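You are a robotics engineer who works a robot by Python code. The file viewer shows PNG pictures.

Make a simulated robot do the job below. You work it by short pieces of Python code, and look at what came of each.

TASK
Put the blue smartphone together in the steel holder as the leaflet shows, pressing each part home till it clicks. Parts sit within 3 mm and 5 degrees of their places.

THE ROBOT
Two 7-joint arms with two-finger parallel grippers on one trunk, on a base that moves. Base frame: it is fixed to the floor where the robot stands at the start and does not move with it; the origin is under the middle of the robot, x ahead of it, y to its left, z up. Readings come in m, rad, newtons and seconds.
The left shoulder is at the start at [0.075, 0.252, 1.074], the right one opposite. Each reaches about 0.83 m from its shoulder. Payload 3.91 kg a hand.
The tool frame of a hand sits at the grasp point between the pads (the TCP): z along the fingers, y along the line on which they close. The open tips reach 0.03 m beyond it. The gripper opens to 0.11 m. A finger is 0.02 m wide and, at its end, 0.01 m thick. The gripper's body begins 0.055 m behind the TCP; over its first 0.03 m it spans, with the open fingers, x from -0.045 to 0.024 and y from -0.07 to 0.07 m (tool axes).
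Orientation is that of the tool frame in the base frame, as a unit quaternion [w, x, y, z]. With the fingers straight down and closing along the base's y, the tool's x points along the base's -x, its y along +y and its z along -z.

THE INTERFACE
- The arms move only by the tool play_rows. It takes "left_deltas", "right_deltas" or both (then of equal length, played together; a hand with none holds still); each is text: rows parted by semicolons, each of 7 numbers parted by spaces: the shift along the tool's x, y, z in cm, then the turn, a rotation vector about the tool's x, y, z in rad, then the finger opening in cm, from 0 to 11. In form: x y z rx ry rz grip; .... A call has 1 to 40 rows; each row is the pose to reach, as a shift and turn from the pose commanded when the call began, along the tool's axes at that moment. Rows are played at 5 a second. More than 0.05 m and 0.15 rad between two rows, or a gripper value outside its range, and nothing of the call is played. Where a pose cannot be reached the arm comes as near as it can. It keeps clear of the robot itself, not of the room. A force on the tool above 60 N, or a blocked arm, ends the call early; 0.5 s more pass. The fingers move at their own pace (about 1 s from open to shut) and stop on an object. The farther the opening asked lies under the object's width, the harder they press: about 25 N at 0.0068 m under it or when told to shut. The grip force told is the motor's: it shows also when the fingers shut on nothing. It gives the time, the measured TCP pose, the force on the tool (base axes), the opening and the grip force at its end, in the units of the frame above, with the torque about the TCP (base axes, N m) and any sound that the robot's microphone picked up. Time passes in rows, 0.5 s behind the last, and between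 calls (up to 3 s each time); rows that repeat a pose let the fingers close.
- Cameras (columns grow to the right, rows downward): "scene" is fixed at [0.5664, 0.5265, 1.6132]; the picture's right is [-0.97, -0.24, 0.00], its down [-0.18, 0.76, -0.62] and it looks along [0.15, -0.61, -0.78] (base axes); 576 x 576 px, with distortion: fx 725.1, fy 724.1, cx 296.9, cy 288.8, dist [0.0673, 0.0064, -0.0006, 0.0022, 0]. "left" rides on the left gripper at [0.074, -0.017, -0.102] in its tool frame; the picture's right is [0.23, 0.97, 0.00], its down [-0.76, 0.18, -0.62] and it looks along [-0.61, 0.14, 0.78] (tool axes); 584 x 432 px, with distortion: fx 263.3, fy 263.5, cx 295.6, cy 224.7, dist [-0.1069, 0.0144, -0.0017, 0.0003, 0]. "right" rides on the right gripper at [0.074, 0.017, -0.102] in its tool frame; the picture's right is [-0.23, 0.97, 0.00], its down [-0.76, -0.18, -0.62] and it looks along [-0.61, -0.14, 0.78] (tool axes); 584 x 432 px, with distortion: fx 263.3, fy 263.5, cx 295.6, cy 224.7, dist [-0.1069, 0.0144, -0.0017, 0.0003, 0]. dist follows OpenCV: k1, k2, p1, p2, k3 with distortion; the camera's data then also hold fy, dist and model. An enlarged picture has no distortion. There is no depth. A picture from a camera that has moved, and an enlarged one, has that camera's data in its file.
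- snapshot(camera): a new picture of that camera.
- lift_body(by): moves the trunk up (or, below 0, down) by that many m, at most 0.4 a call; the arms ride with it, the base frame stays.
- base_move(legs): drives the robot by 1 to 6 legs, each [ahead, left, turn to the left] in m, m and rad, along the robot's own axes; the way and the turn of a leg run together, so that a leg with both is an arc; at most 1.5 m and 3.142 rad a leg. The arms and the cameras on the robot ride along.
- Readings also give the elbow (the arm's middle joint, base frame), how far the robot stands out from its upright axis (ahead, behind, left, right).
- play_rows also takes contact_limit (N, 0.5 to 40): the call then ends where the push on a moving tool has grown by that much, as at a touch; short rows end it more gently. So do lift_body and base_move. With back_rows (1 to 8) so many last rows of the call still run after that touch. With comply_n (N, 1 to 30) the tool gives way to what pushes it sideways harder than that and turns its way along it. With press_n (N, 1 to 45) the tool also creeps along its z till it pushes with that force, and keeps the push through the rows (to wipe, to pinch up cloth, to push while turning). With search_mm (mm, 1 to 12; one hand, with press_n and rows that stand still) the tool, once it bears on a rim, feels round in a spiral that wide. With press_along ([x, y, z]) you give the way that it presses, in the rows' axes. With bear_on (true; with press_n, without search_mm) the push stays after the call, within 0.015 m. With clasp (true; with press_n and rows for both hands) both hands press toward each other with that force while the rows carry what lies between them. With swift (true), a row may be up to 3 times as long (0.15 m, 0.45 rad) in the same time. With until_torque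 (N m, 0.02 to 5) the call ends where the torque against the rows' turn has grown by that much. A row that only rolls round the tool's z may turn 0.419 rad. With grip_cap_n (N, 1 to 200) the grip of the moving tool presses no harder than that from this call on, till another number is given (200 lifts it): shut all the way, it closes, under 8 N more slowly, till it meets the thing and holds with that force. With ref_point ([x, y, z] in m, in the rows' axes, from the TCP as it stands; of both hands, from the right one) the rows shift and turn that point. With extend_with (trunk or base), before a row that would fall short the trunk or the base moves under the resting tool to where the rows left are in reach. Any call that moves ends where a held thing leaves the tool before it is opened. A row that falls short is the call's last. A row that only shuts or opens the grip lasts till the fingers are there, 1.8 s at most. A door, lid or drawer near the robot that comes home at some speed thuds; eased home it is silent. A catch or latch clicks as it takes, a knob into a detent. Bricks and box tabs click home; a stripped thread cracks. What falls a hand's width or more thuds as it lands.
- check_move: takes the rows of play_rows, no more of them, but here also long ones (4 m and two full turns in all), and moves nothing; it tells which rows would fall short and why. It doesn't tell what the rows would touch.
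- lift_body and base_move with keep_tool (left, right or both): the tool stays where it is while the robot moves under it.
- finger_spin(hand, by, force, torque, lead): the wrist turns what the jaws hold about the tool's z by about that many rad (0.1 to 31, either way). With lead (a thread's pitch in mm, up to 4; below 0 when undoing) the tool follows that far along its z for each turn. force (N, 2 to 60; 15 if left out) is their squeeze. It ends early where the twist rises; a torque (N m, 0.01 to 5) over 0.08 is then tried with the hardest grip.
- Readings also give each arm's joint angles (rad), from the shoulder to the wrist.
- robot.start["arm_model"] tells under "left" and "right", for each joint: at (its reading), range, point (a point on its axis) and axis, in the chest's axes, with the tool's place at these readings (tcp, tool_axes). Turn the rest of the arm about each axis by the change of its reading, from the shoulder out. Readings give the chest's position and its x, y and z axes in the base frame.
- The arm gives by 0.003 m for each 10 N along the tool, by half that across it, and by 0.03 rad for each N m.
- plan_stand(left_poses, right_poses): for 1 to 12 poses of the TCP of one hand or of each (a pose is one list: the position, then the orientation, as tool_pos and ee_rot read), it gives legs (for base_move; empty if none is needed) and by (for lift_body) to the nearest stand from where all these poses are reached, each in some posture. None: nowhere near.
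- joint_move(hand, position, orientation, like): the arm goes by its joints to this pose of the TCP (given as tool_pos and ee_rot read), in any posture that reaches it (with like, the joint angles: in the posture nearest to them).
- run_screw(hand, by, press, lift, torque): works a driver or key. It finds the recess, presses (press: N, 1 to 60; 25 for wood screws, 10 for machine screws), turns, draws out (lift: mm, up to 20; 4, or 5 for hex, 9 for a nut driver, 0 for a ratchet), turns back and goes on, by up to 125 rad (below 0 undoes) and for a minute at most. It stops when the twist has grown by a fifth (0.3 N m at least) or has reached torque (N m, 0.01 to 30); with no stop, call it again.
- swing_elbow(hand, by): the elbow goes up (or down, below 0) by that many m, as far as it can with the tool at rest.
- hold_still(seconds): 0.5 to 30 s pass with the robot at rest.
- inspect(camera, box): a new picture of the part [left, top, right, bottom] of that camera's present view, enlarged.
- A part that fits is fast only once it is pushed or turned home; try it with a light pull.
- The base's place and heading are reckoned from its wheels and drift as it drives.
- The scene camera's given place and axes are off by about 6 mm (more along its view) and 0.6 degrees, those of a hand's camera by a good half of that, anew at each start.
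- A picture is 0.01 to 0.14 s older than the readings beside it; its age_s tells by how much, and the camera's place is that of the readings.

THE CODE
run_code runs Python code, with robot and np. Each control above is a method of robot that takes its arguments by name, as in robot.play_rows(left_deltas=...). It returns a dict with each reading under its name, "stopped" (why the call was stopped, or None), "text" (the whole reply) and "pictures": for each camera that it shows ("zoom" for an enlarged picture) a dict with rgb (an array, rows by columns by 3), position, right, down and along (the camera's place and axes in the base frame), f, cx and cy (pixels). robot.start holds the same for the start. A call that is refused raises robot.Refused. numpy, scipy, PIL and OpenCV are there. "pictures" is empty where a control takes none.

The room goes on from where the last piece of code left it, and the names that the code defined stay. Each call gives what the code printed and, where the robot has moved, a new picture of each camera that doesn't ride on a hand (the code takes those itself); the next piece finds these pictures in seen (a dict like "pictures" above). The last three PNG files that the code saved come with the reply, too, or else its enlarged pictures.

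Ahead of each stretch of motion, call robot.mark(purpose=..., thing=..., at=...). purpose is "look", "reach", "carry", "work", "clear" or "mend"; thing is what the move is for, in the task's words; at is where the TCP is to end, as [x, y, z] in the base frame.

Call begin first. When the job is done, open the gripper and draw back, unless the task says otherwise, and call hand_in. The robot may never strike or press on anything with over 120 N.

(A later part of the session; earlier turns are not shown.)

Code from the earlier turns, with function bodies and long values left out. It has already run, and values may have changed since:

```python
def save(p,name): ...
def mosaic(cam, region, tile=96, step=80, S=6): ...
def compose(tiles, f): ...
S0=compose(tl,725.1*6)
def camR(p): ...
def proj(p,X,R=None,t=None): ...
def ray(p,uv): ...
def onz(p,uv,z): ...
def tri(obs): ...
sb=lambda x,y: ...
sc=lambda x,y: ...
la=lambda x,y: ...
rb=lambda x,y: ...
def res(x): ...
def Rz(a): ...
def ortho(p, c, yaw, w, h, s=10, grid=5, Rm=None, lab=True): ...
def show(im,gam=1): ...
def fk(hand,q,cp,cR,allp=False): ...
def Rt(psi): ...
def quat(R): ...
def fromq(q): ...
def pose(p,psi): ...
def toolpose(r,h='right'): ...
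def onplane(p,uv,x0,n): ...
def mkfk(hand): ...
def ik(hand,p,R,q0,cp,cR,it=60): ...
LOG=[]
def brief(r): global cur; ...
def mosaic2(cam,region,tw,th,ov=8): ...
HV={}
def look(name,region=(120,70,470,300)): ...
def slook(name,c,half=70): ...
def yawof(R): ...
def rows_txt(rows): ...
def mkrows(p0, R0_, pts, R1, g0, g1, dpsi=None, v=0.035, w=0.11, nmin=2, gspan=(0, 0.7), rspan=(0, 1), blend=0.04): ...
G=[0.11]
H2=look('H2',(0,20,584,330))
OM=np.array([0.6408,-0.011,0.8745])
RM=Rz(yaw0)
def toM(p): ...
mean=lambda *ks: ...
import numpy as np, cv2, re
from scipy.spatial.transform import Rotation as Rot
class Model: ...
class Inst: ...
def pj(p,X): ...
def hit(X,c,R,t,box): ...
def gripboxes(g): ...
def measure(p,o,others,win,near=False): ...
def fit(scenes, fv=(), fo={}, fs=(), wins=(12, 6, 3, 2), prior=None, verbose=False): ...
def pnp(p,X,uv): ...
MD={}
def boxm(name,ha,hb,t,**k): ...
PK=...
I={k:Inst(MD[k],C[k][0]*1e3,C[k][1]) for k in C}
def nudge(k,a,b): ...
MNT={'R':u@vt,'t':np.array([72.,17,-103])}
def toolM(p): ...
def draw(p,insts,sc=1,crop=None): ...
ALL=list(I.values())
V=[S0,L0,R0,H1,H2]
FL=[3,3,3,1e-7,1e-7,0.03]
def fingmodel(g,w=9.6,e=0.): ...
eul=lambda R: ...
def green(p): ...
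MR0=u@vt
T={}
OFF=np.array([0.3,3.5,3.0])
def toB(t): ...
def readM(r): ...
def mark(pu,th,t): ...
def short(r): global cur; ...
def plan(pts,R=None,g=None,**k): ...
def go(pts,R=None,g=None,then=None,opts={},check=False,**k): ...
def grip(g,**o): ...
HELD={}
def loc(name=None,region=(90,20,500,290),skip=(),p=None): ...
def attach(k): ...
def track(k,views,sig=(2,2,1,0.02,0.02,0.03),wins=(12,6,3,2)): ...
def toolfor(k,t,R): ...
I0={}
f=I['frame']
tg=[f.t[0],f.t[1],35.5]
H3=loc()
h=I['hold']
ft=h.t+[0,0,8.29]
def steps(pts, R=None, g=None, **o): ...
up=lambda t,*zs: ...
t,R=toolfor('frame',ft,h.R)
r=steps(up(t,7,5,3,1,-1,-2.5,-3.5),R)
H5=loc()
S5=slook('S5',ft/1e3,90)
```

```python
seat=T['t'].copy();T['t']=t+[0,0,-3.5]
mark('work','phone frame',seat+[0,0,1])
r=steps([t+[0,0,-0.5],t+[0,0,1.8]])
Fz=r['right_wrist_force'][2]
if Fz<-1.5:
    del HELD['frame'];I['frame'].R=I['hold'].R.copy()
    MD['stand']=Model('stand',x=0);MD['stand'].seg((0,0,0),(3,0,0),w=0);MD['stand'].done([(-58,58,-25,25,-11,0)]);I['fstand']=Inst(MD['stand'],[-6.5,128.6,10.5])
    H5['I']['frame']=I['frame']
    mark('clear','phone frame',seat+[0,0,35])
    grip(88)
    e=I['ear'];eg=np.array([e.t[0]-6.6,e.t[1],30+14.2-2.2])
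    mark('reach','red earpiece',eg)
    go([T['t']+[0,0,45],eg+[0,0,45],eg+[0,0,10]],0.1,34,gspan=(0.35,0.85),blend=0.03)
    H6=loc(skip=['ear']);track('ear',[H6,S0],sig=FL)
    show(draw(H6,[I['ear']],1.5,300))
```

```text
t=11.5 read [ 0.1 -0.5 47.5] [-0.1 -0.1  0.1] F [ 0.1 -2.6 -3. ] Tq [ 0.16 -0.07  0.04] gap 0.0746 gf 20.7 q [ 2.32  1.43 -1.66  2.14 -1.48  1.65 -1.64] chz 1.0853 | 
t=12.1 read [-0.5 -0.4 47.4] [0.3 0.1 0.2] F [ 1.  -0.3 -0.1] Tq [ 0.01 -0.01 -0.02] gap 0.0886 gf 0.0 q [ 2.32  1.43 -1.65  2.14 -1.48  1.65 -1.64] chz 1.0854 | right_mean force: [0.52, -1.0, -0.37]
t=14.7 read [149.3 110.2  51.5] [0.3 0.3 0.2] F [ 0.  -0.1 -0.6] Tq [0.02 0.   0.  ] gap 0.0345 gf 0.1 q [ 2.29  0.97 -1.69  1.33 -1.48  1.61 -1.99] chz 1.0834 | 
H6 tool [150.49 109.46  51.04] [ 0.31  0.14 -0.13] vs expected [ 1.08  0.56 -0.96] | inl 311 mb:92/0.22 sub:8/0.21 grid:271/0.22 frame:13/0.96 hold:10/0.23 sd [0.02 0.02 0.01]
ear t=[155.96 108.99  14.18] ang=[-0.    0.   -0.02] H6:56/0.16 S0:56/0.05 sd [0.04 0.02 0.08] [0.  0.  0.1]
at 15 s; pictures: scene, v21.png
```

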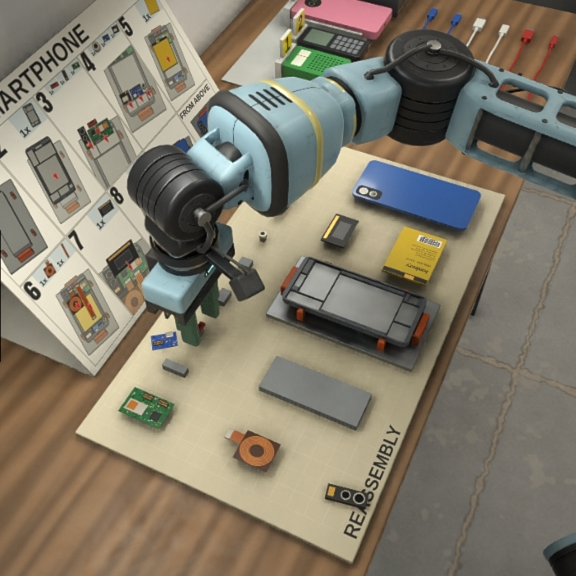

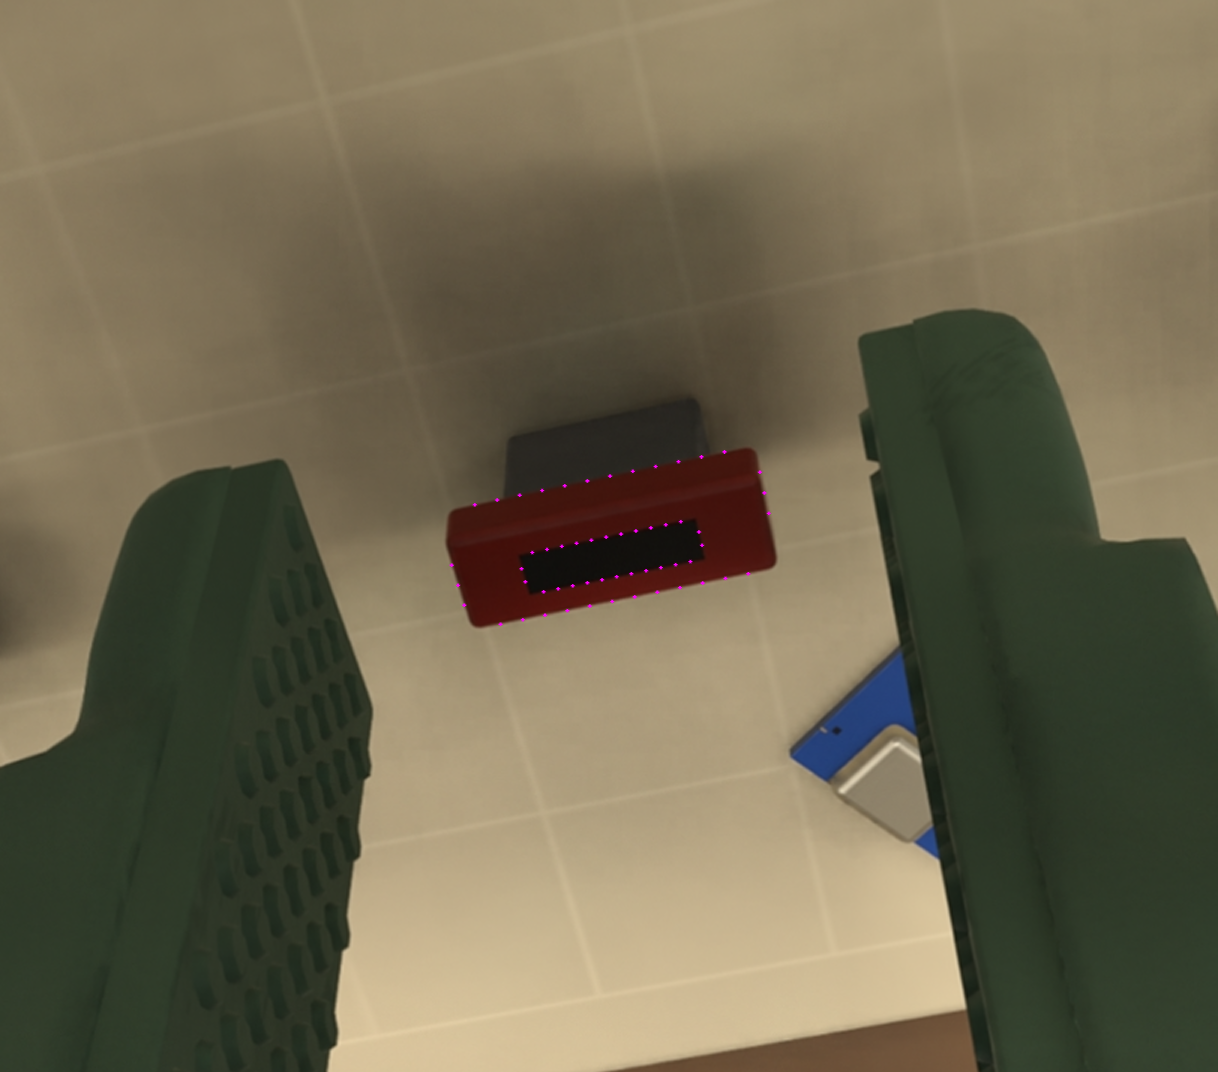

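```python
e=I['ear'];eg=np.array([e.t[0]-6.6,e.t[1],30+14.2-2.3])
r=steps(up(eg,6,2,0),Rt(0),g=[31,28,28])
H7=loc(region=(130,50,460,290))
if np.abs(T['t']-eg).max()<0.7:
    r=grip(15,grip_cap_n=12)
    attach('ear');H8=loc(region=(130,50,460,290));track('ear',[H8],sig=(2,2,0.1,0.02,0.02,0.03))
    show(draw(H8,[I['ear']],2,200),0.7)
else: show(draw(H7,[I['ear']],2,200),0.7)
```

```text
t=15.6 read [147.5 110.2  42.1] [-0.1 -0.   0.1] F [ 0.1 -0.8 -0.4] Tq [-0.03 -0.01  0.  ] gap 0.0281 gf 0.1 q [ 2.27  0.97 -1.69  1.34 -1.49  1.6  -1.98] chz 1.0833 | 
H7 tool [148.65 109.14  42.23] [-0.11 -0.04 -0.14] vs expected [-0.72  0.15  0.33] | inl 199 sub:2/0.20 ear:56/0.20 grid:191/0.19 sd [0.03 0.02 0.02]
at 16 s; pictures: scene, v22.png
```

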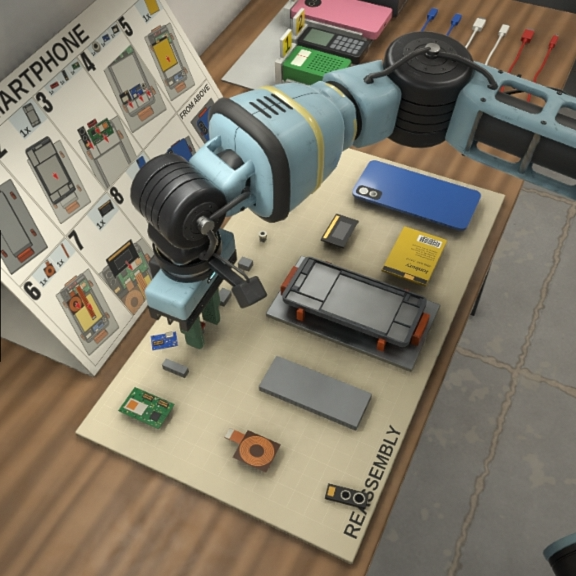

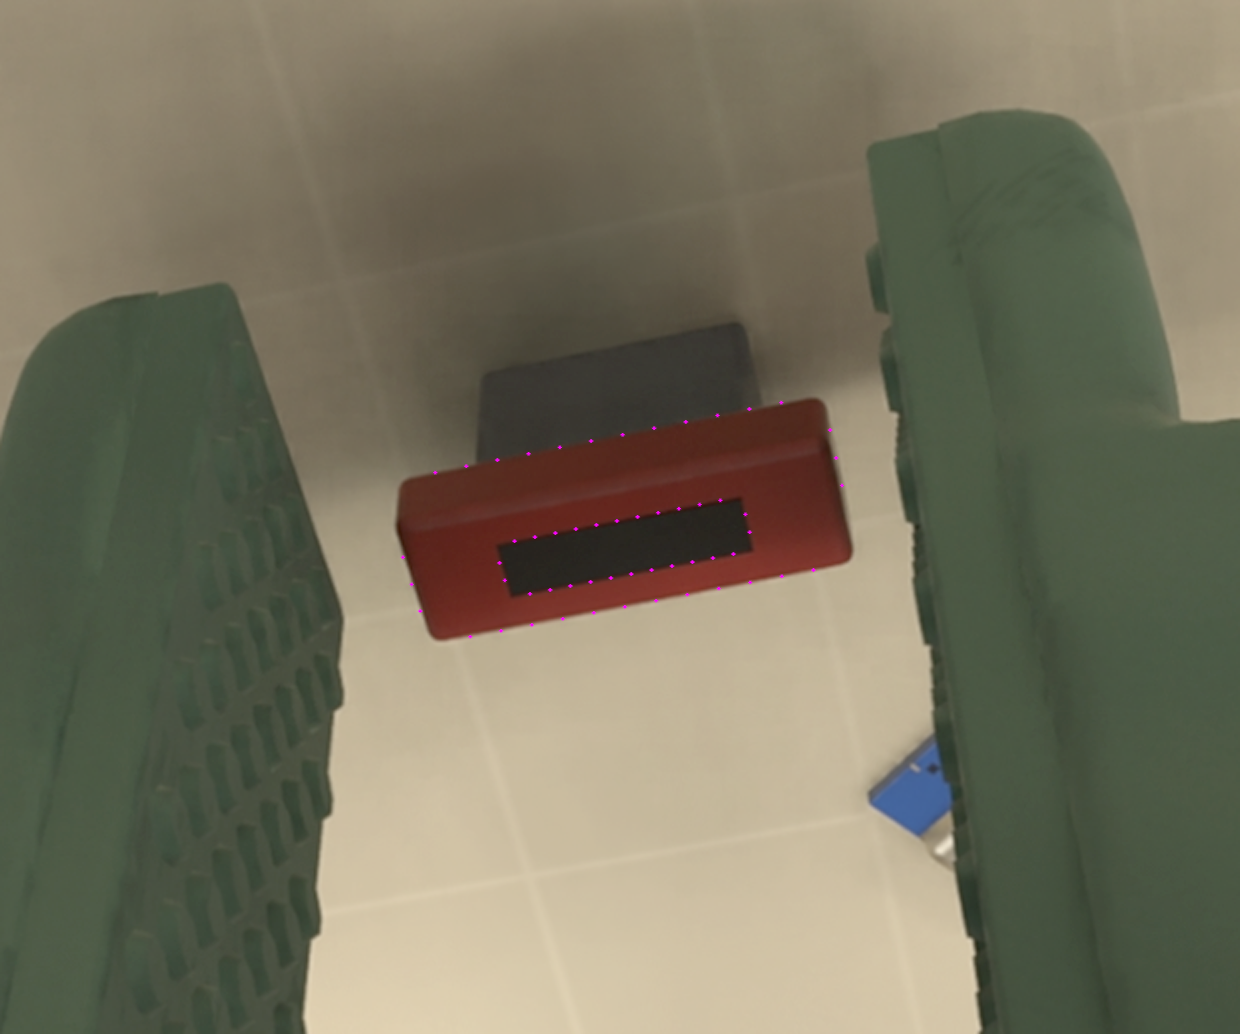

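```python
r=grip(15,grip_cap_n=12)
H8=loc(region=(130,50,460,290),skip=['ear']);attach('ear');track('ear',[H8],sig=(2,2,0.1,0.02,0.02,0.03))
show(draw(H8,[I['ear']],2,150),0.7)
```

```text
t=16.6 read [147.5 110.2  42.1] [-0.1 -0.   0.1] F [-0.1  0.2 -0.4] Tq [ 0.02 -0.01  0.  ] gap 0.0207 gf 11.5 q [ 2.27  0.97 -1.69  1.34 -1.49  1.6  -1.98] chz 1.0833 | right_mean force: [0.07, -0.04, -0.18]
H8 tool [148.68 109.13  42.2 ] [-0.1  -0.04 -0.14] vs expected [ 0.04 -0.01 -0.02] | inl 153 grid:191/0.21 sd [0.03 0.02 0.02]
ear t=[156.   108.98  14.16] ang=[0.77 0.01 0.27] H8:47/0.20 sd [0.06 0.03 0.1 ] [0.87 0.35 0.56]
  in hand [-7.3  -0.09 28.05] change [-0.04 -0.01  0.02]
at 17 s; pictures: scene, v23.png
```

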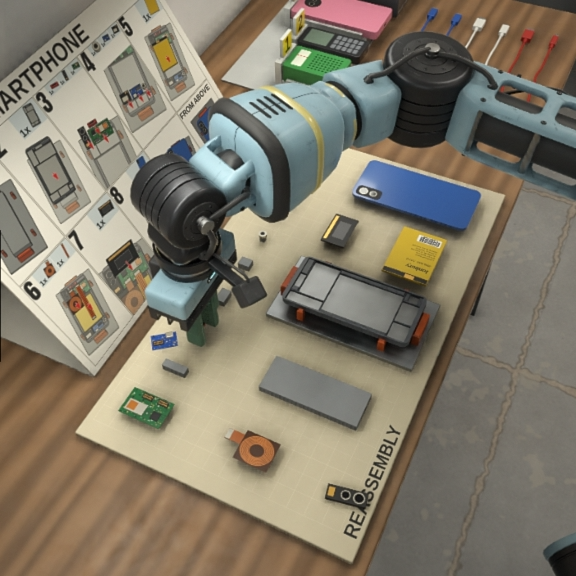

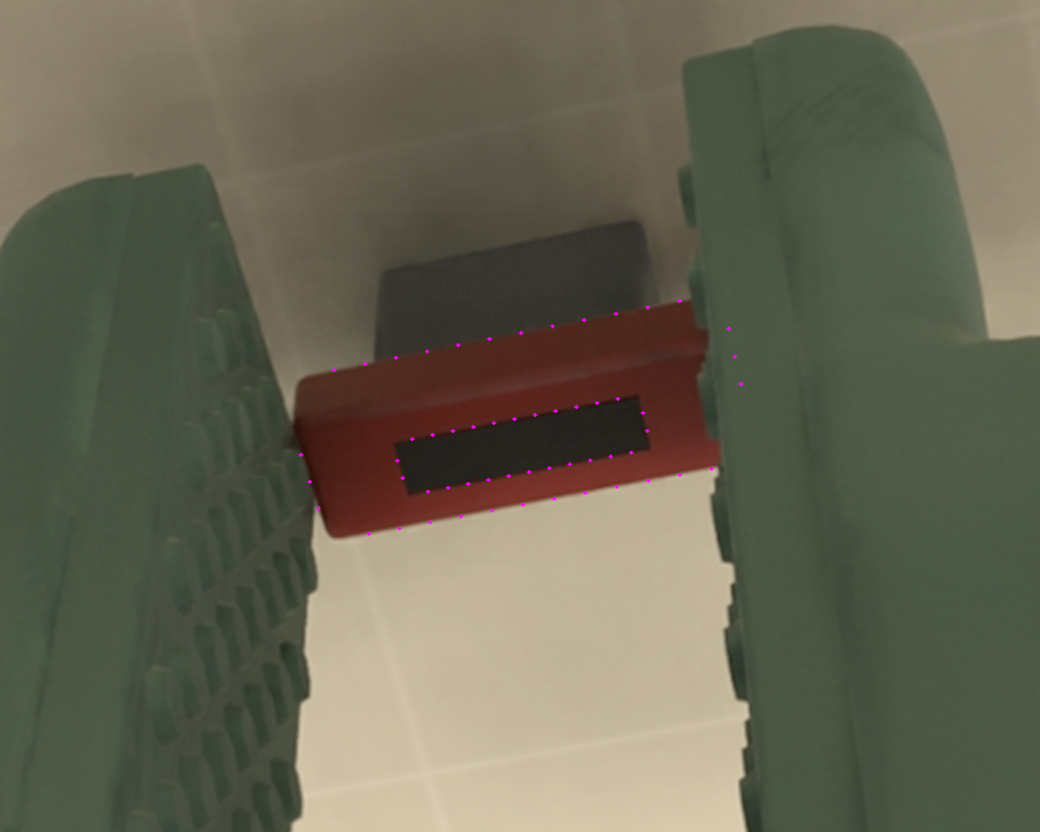

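```python
HELD['ear']=(HELD['ear'][0],T['R'].T@Rz(np.radians(-0.05)))
def pocket(k,z):
    par=MD['frame'].par;a0,a1,b0,b1=[eval(e,{},par) for e in PK[k][:4]]
    return I['frame'].t+I['frame'].R@[(a0+a1)/2,(b0+b1)/2,z]
t,R=toolfor('ear',pocket('ear',-1.35),I['frame'].R)
mark('carry','red earpiece',t)
go([T['t']+[0,0,38],t+[0,0,24],t+[0,0,8]],R,blend=0.025,v=0.03)
H9=loc();track('ear',[H9],sig=(2,2,0.1,0.002,0.002,0.01));print(I['ear'].t-pocket('ear',-1.35))
show(draw(H9,[I['ear'],I['frame']],0.6),0.7)
```

```text
t=18.5 read [64.6 -1.  64.5] [-0.1 -0.   0.1] F [ 0.6 -0.7 -1.1] Tq [0.01 0.   0.02] gap 0.0207 gf 12.6 q [ 2.37  1.37 -1.67  1.89 -1.48  1.69 -1.83] chz 1.0851 | 
H9 tool [65.67 -1.3  65.73] [-0.08 -0.07 -0.14] vs expected [ 0.48 -0.43  0.78] | inl 671 sh:189/0.16 bat:44/0.42 flex:51/0.74 grid:280/0.16 frame:221/0.17 hold:27/0.44 sd [0.01 0.01 0.01]
ear t=[73.01 -1.45 37.65] ang=[ 0.03 -0.06 -0.07] H9:47/0.25 sd [0.06 0.03 0.09] [0.11 0.11 0.15]
  in hand [-7.3  -0.1  28.09] change [-0.   -0.01  0.03]
[ 0.4939 -0.414   8.7484]
at 19 s; pictures: scene, v24.png
```

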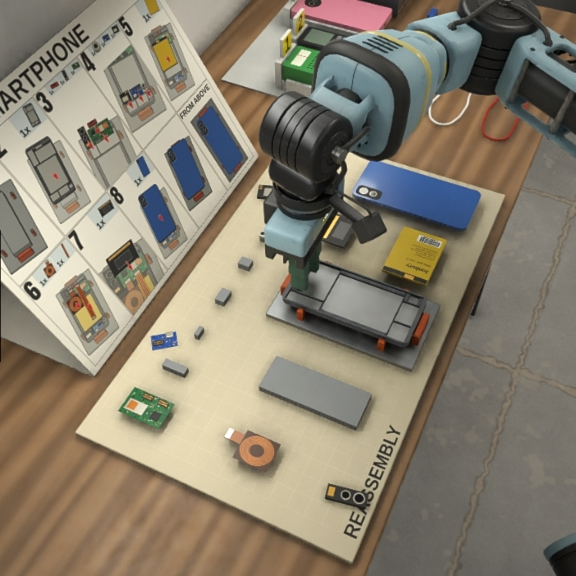

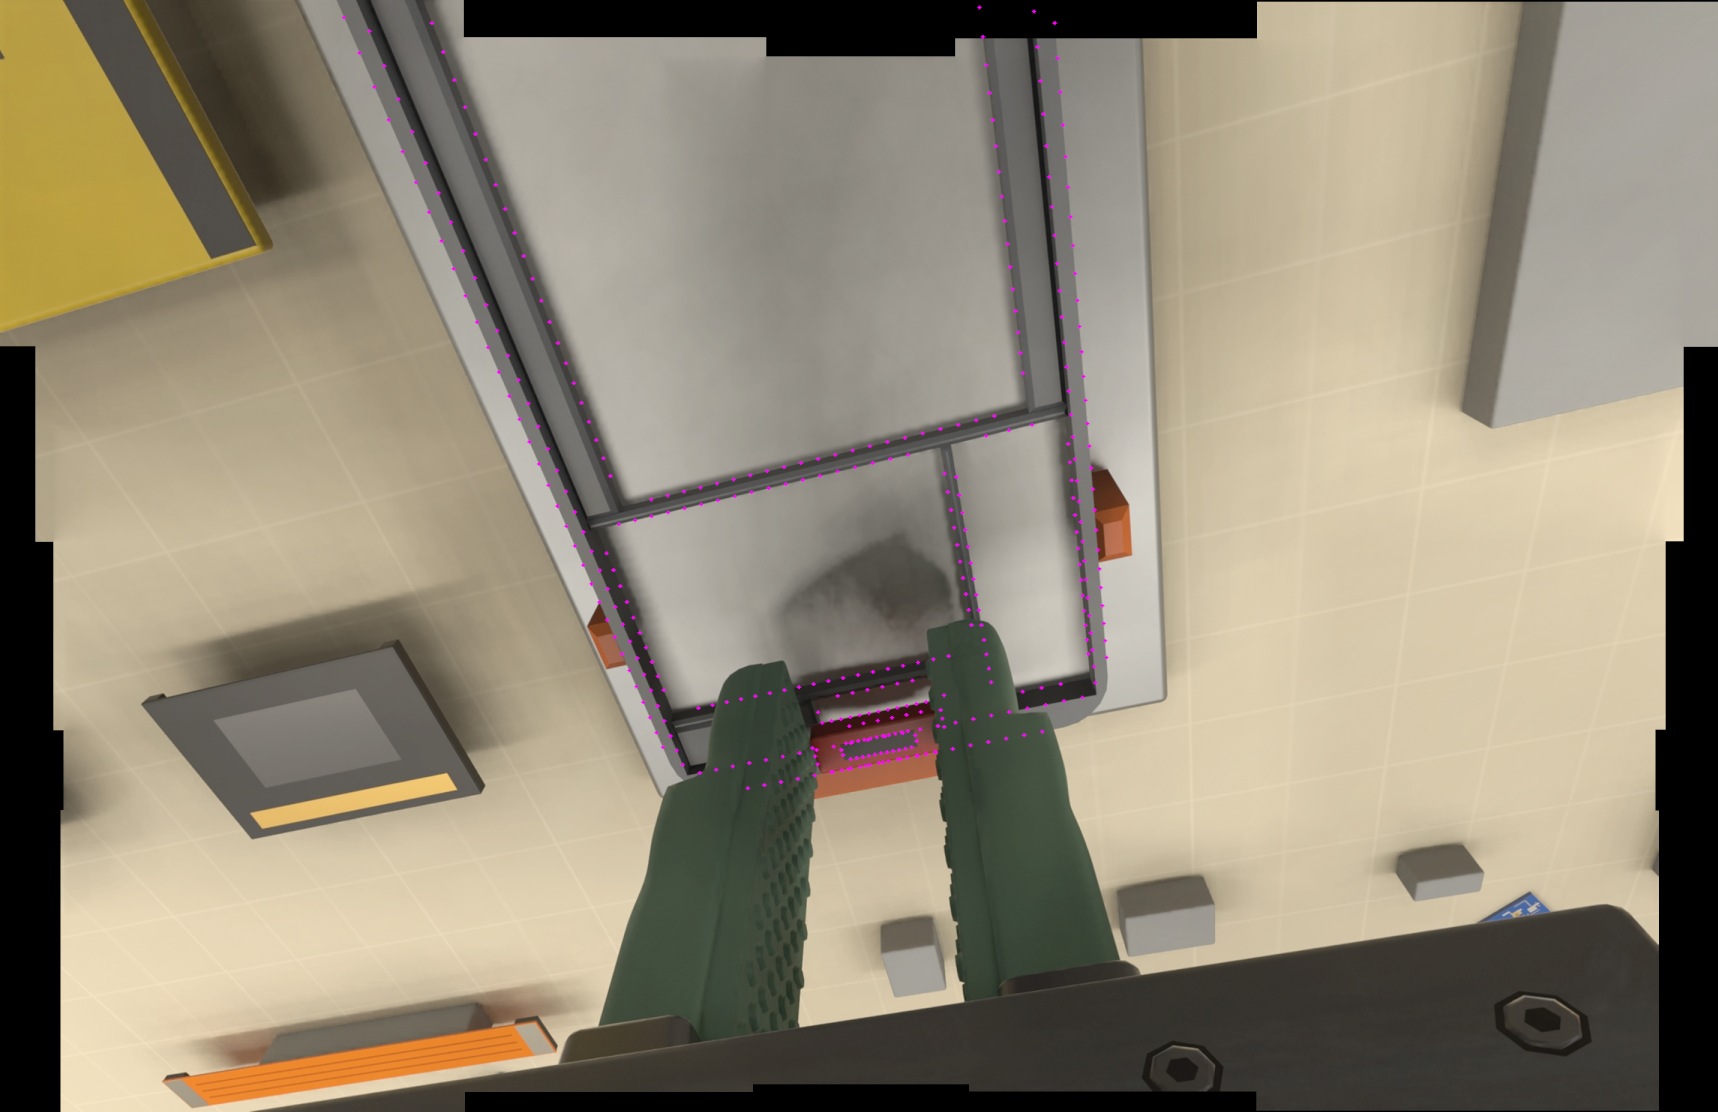

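```python
H10=loc();S10=slook('S10',I['frame'].t/1e3,90)
track('ear',[H10],sig=(2,2,0.1,0.002,0.002,0.01));print(I['ear'].t-pocket('ear',-1.35))
_=fit([(H10,[I['grid'],I['hold'],I['frame'],I['sh']],list(I.values())),(S10,[I['frame']],[])],fv=[H10],fo={I['frame']:[1,1,1,0.01,0.01,0.01]},wins=(3,2),verbose=True);print(I['frame'],toolM(H10)[0])
show(S10['rgb'])
```

```text
H10 tool [65.67 -1.3  65.73] [-0.08 -0.07 -0.14] vs expected [0. 0. 0.] | inl 670 sh:189/0.17 bat:44/0.45 flex:51/0.77 grid:279/0.16 frame:222/0.17 hold:27/0.44 sd [0.01 0.01 0.01]
ear t=[73.03 -1.46 37.62] ang=[ 0.03 -0.09 -0.07] H10:47/0.23 sd [0.06 0.03 0.09] [0.11 0.11 0.15]
  in hand [-7.32 -0.1  28.12] change [-0.02 -0.    0.03]
[ 0.5134 -0.4159  8.7185]
H10 grid:279/0.18 hold:27/0.48 frame:223/0.17 sh:189/0.17
S10 frame:438/0.14
frame t=[ 0.35 -0.91 30.22] ang=[-0.   -0.03 -0.13] [65.6541 -1.3195 65.7239]
at 19 s; pictures: v25.png
```

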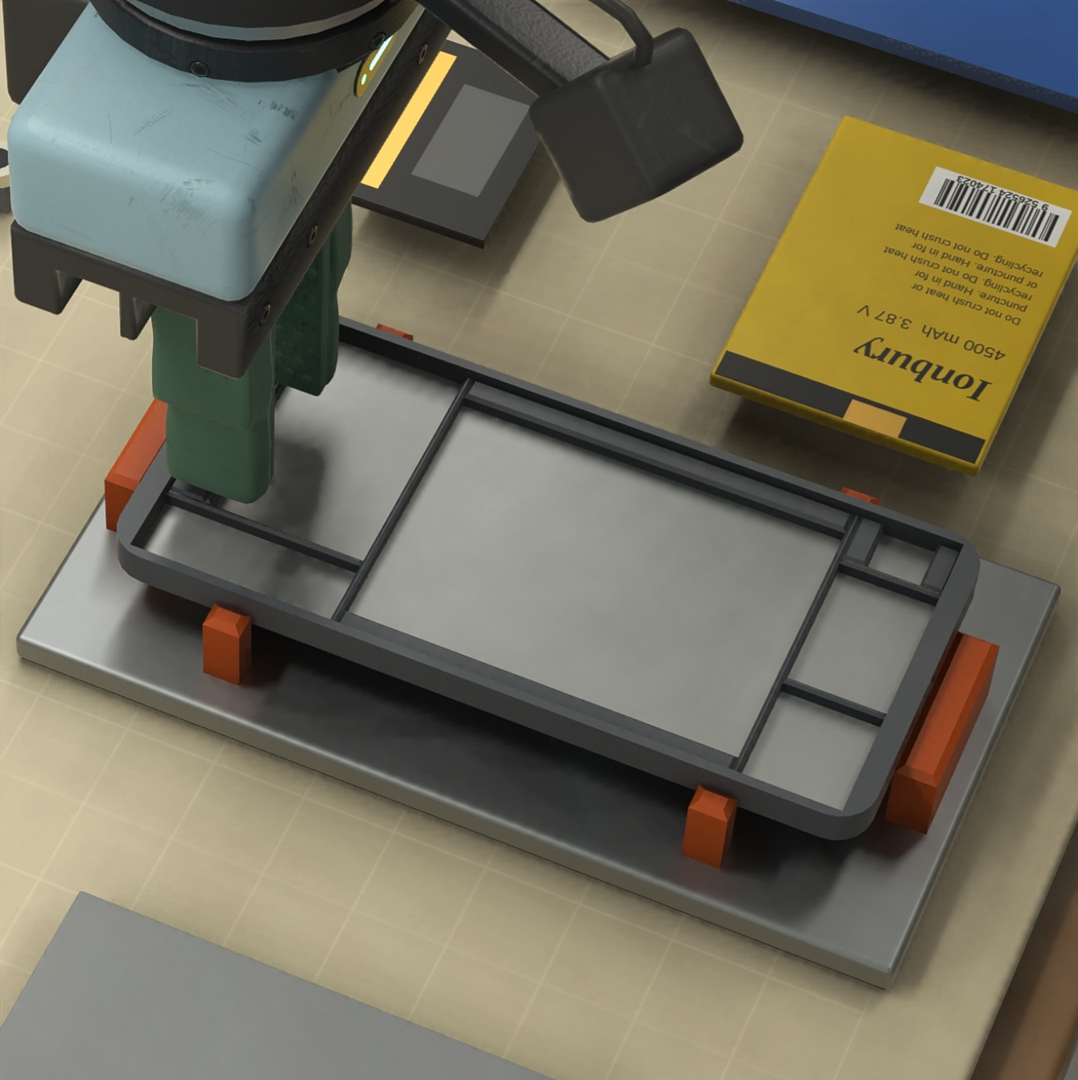

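```python
t,R=toolfor('ear',pocket('ear',-1.35),I['frame'].R)
r=steps(up(t+[-0.25,0,0],7.3,5.5,4.0),R)
RG=(130,50,460,290)
H11=loc(region=RG);track('ear',[H11],sig=(2,2,0.02,0.002,0.002,0.01));print(I['ear'].t-pocket('ear',-1.35))
show(draw(H11,[I['ear']],2,150),0.7)
```

```text
t=19.4 read [63.3 -1.2 60.4] [-0.1 -0.   0.1] F [ 0.   0.4 -0.5] Tq [-0.03 -0.03  0.03] gap 0.0207 gf 11.6 q [ 2.35  1.38 -1.67  1.9  -1.49  1.68 -1.82] chz 1.0851 | 
H11 tool [64.03 -1.03 60.41] [-0.12 -0.06 -0.13] vs expected [-0.9  -0.13 -0.61] | inl 503 sh:156/0.20 bat:9/1.08 grid:162/0.19 frame:199/0.23 hold:26/0.40 sd [0.02 0.01 0.01]
ear t=[71.38 -1.19 32.31] ang=[-0.   -0.13  0.01] H11:47/0.36 sd [0.02 0.03 0.02] [0.11 0.11 0.17]
  in hand [-7.33 -0.09 28.11] change [-0.    0.01 -0.  ]
[-1.1214 -0.1165  3.4018]
at 19 s; pictures: scene, v26.png
```

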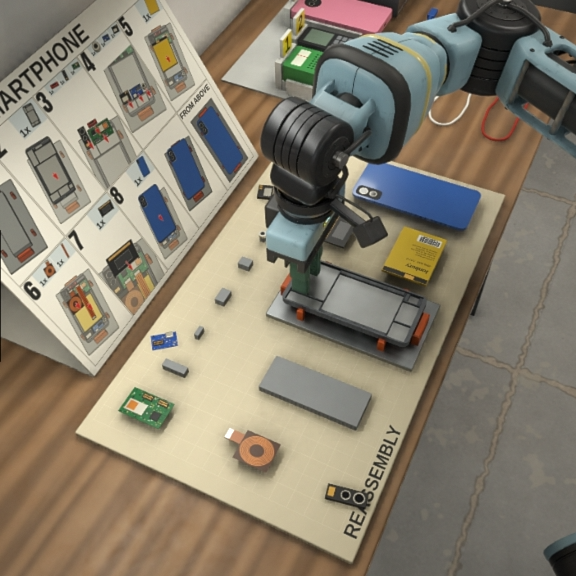

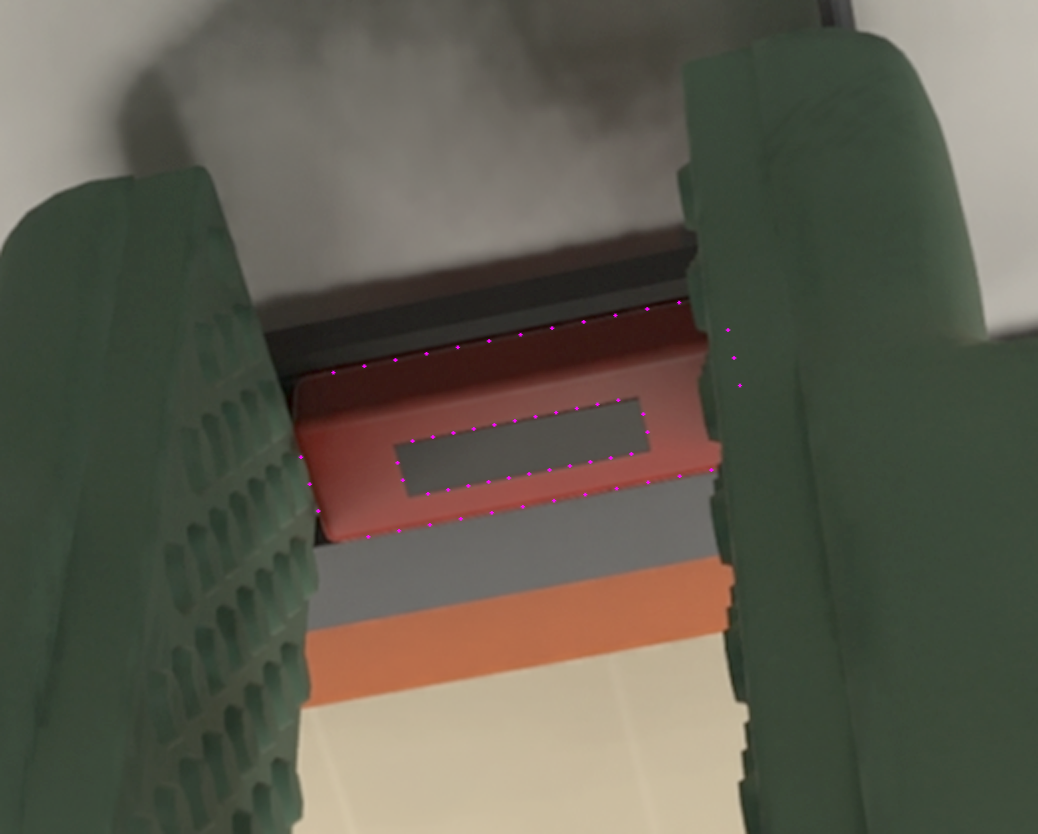

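```python
t,R=toolfor('ear',pocket('ear',-1.35),I['frame'].R)
r=steps(up(t+[-0.3,0,0],3.4,2.5,1.8),T['R'])
H12=loc(region=RG);track('ear',[H12],sig=(2,2,0.02,0.002,0.002,0.01));print(I['ear'].t-pocket('ear',-1.35))
show(draw(H12,[I['ear']],2,150),0.7)
```

```text
t=20.1 read [65.2 -0.3 58.2] [-0.1 -0.   0.1] F [-0.2  1.1  0.4] Tq [ 0.   -0.01 -0.01] gap 0.0207 gf 11.7 q [ 2.35  1.37 -1.68  1.9  -1.49  1.68 -1.83] chz 1.0851 | 
H12 tool [64.99 -0.65 59.37] [-0.11 -0.06 -0.12] vs expected [0.1  0.25 0.55] | inl 484 sh:153/0.19 bat:7/1.14 grid:157/0.19 frame:200/0.24 hold:26/0.32 sd [0.02 0.01 0.01]
ear t=[72.37 -0.81 31.27] ang=[ 0.01 -0.17 -0.1 ] H12:38/0.26 sd [0.02 0.03 0.02] [0.11 0.11 0.18]
  in hand [-7.35 -0.09 28.11] change [-0.02 -0.   -0.  ]
[-0.134   0.2665  2.3599]
at 20 s; pictures: scene, v27.png
```

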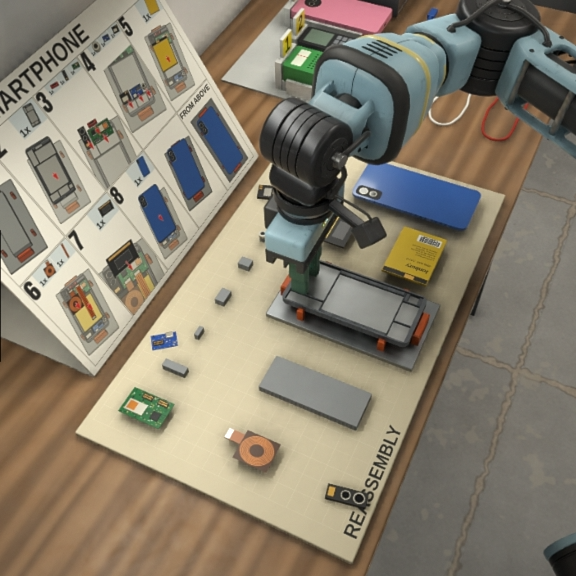

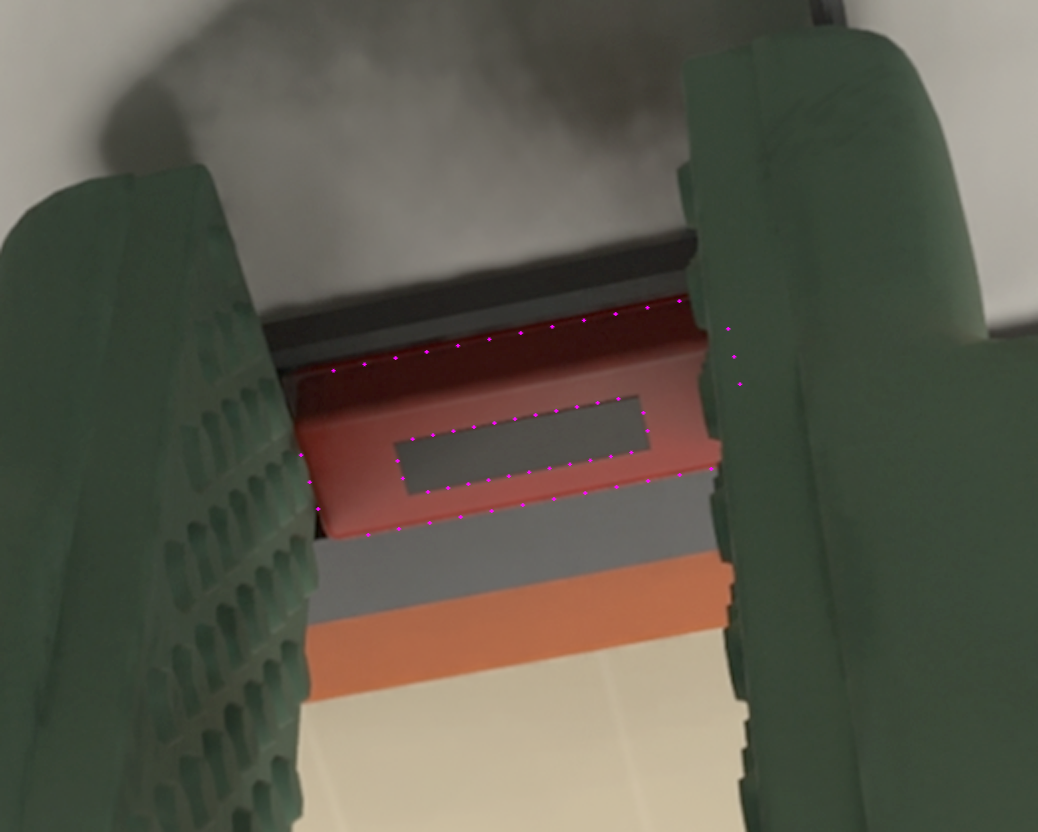

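```python
p0=T['t']+[0,-0.15,-0.9]
r=steps([p0,p0],g=[15,26])
del HELD['ear'];I['ear'].t=pocket('ear',-1.35);I['ear'].R=I['frame'].R.copy()
pp=I['ear'].t+[-7.9,0,30]
mark('work','red earpiece',pp)
r=steps([T['t']+[-0.3,0,4],pp+[0,0,5],pp+[0,0,5]],g=[26,26,0])
H13=loc(region=RG,skip=['ear']);S13=slook('S13',I['ear'].t/1e3,48)
show(draw(H13,[I['ear']],2,150),0.7);show(draw(S13,[I['ear']],2,200),0.7)
```

```text
t=21.3 read [65.6 -0.8 59.5] [ 0.  -0.1  0.1] F [ 0.7 -0.7  3. ] Tq [ 0.03 -0.04 -0.01] gap 0.0256 gf 0.0 q [ 2.35  1.38 -1.67  1.9  -1.49  1.67 -1.83] chz 1.0851 | 
t=23.9 read [64.1 -2.3 63.3] [-0.1  0.2  0.1] F [ 0.3 -0.4  0.1] Tq [-0.03  0.02 -0.02] gap 0.0003 gf 19.3 q [ 2.35  1.38 -1.66  1.89 -1.48  1.69 -1.83] chz 1.0851 | 
H13 tool [64.86 -2.4  63.72] [-0.17  0.26 -0.18] vs expected [ 0.25 -1.32 -0.19] | inl 544 sh:164/0.14 bat:15/1.24 flex:50/0.66 grid:180/0.20 frame:215/0.23 hold:18/0.43 sd [0.02 0.01 0.01]
at 24 s; pictures: scene, v28.png, v29.png
```

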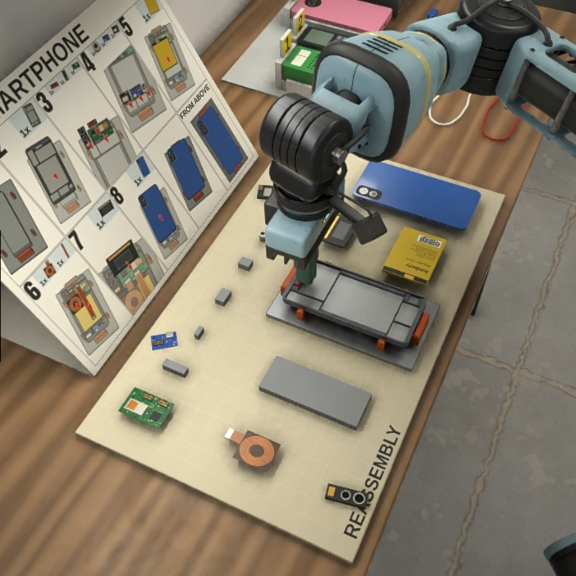

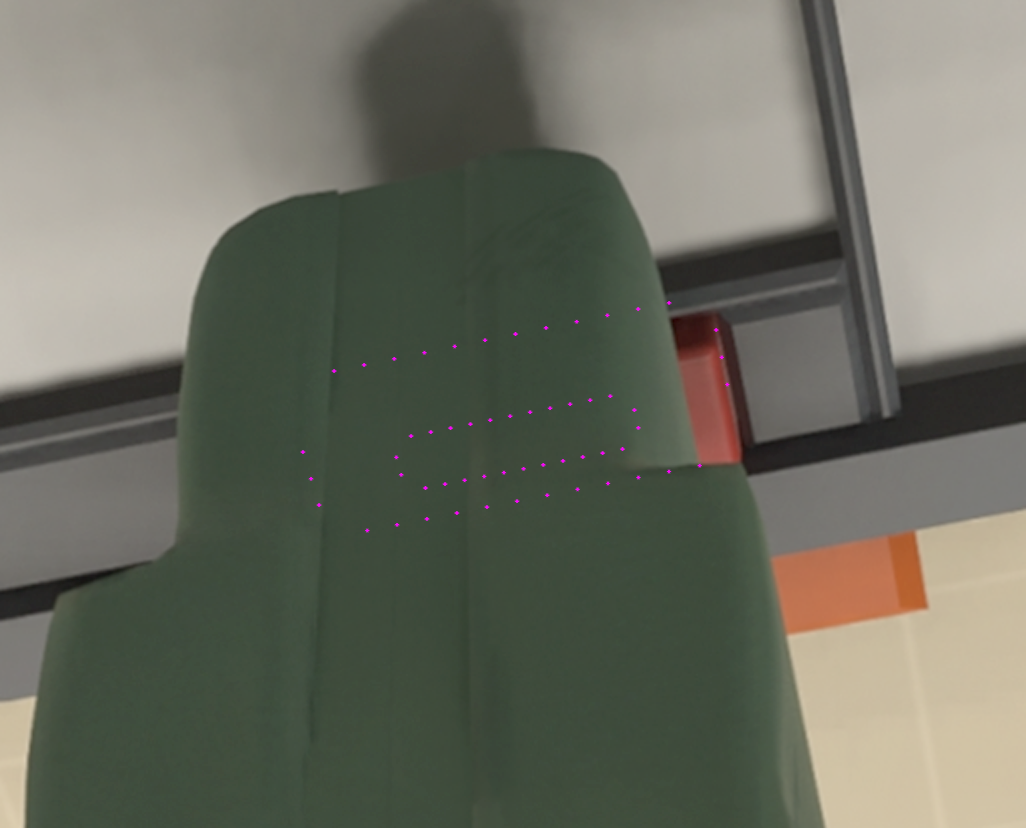

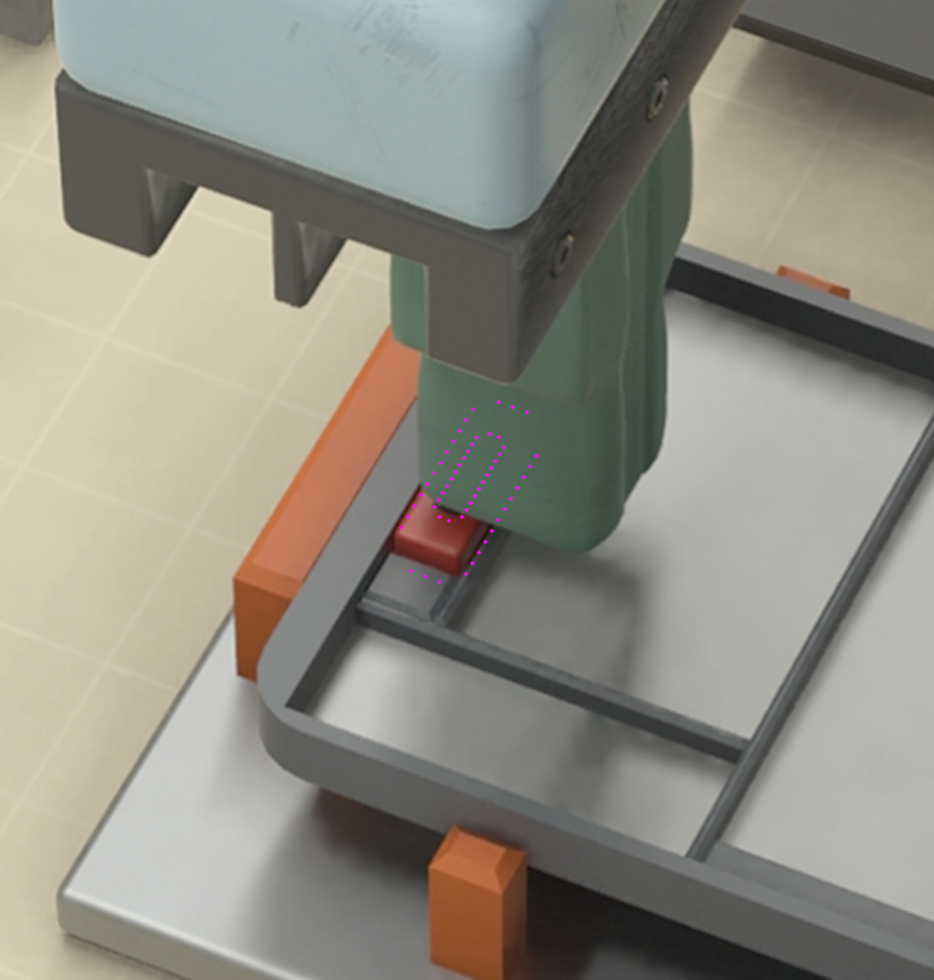

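```python
pp=I['ear'].t+[-8.0,-0.5,30]
r=steps(up(pp,3,1,-1,-2.5),Rt(-0.12))
cmd=T['t'].copy(),T['R'].copy();T['t']=pp+[0,0,0.7]
H14=loc(region=RG,skip=['ear']);S14=slook('S14',I['ear'].t/1e3,48)
T['t'],T['R']=cmd
show(draw(H14,[I['ear']],2,150),0.7);show(draw(S14,[I['ear']],2,200),0.7)
m=Model('fill',tz=-2.0,c=1.0,c2=1.0);m.rect('68.18+c','76.12-c','-35.55+c','-11-c','tz',only='tbl');m.rect('-53.13+c2','31.02-c2','-35.55+c2','-30.37-c2','tz',only='lr',step=4);m.rect('-53.13+c2','31.02-c2','30.37+c2','35.55-c2','tz',only='r',step=4);m.done()
o1=Inst(m,I0['frame'].t,R=I0['frame'].R);o2=Inst(m,I['frame'].t,R=I['frame'].R)
_=fit([(H2,[o1]),(S0,[o1]),(H3,[o1]),(H5,[o2]),(H9,[o2])],fs=[m],wins=(4,2,2),verbose=True);print(m.par)
```

```text
t=25.0 read [65.1 -0.5 59.4] [ 0.  -0.3  0.1] F [ 0.1 -1.4  8.6] Tq [-0.04 -0.03 -0.01] gap 0.0003 gf 18.3 q [ 2.34  1.38 -1.66  1.9  -1.5   1.67 -1.82] chz 1.0853 | heard: snap
H14 tool [64.28 -1.14 59.66] [ 0.12 -0.47 -0.2 ] vs expected [-0.22  0.43  0.06] | inl 516 sh:154/0.17 bat:7/1.11 grid:173/0.19 frame:218/0.21 hold:17/0.37 sd [0.02 0.01 0.01]
H2 fill:88/0.11
S0 fill:88/0.18
H3 fill:54/0.13
H5 fill:57/0.19
H9 fill:36/0.19
{'tz': -2.0241273063981104, 'c': 0.534064764574923, 'c2': 0.7748018267390065}
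at 25 s; pictures: scene, v30.png, v31.png
```

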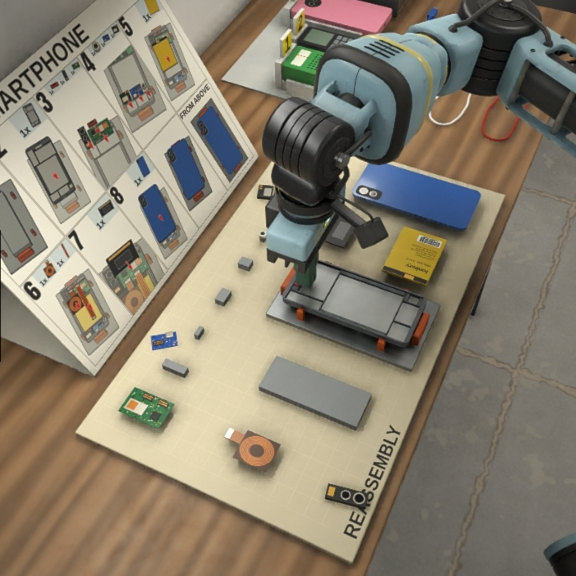

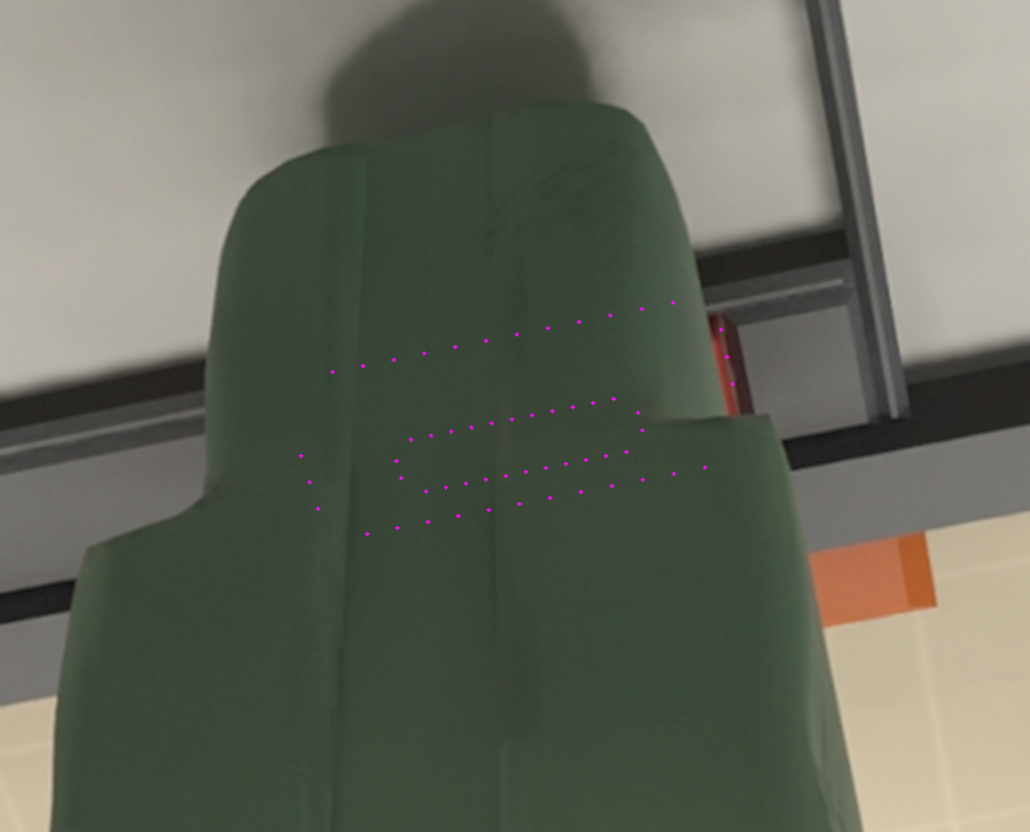

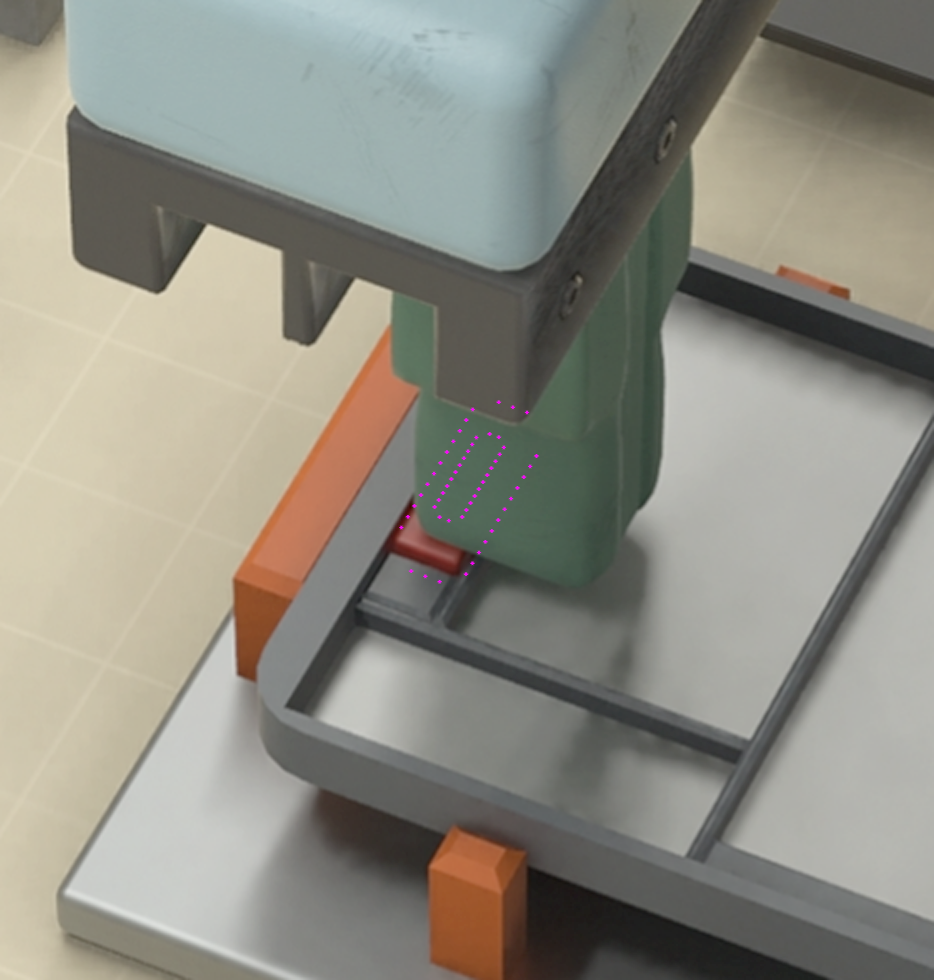

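```python
TIP=31.0
c=I['cam'];cg=np.array([c.t[0],c.t[1],TIP+4.6-2.0])
mark('reach','camera module',cg)
go([T['t']+[0,0,40],cg+[0,0,50],cg+[0,0,9]],c.ang()[2],30,dpsi=-170,w=0.145,gspan=(0.2,0.6),blend=0.03,check=True)
H15=loc(skip=['cam'],region=(60,20,540,300))
_=fit([(H15,[I['cam']],list(I.values()))]+[(p,[I['cam']],ALL) for p in V],fo={I['cam']:FL},fs=[MD['cam']],wins=(6,3,2),verbose=True);print(I['cam'],{a:round(b,2) for a,b in MD['cam'].par.items()})
show(draw(H15,[I['cam']],1.5,200),0.7)
```

```text
t=30.8 read [-85.3 221.5  42.3] [   0.2   -0.  -169.3] F [-0.4 -0.1 -0.1] Tq [-0.03  0.02 -0.01] gap 0.0308 gf 0.0 q [ 2.35  0.71 -1.77  1.86 -1.41  1.48  1.73] chz 1.0855 | 
H15 tool [-84.29 221.89  42.25] [   0.29   -0.   -169.56] vs expected [-0.42  0.55 -0.35] | inl 100 grid:112/0.13 sd [0.08 0.04 0.03]
H15 cam:164/0.23
S0 cam:162/0.07
L0 cam:164/0.18
R0 cam:164/0.13
H1 cam:164/0.19
H2 cam:36/0.10
cam t=[-83.86 221.32   4.56] ang=[   0.      0.   -169.84] {'ha': 21.48, 'hb': 7.95, 'th': 4.16, 'l1': 12.77, 'l2': -1.25, 'r1': 6.07, 'r2': 4.81, 'r3': 5.06, 'r4': 4.0, 'lz': 0.72, 'o0': -19.37, 'o1': -13.2, 'ob': 4.84, 'oz': 0.67}
at 31 s; pictures: scene, v32.png
```

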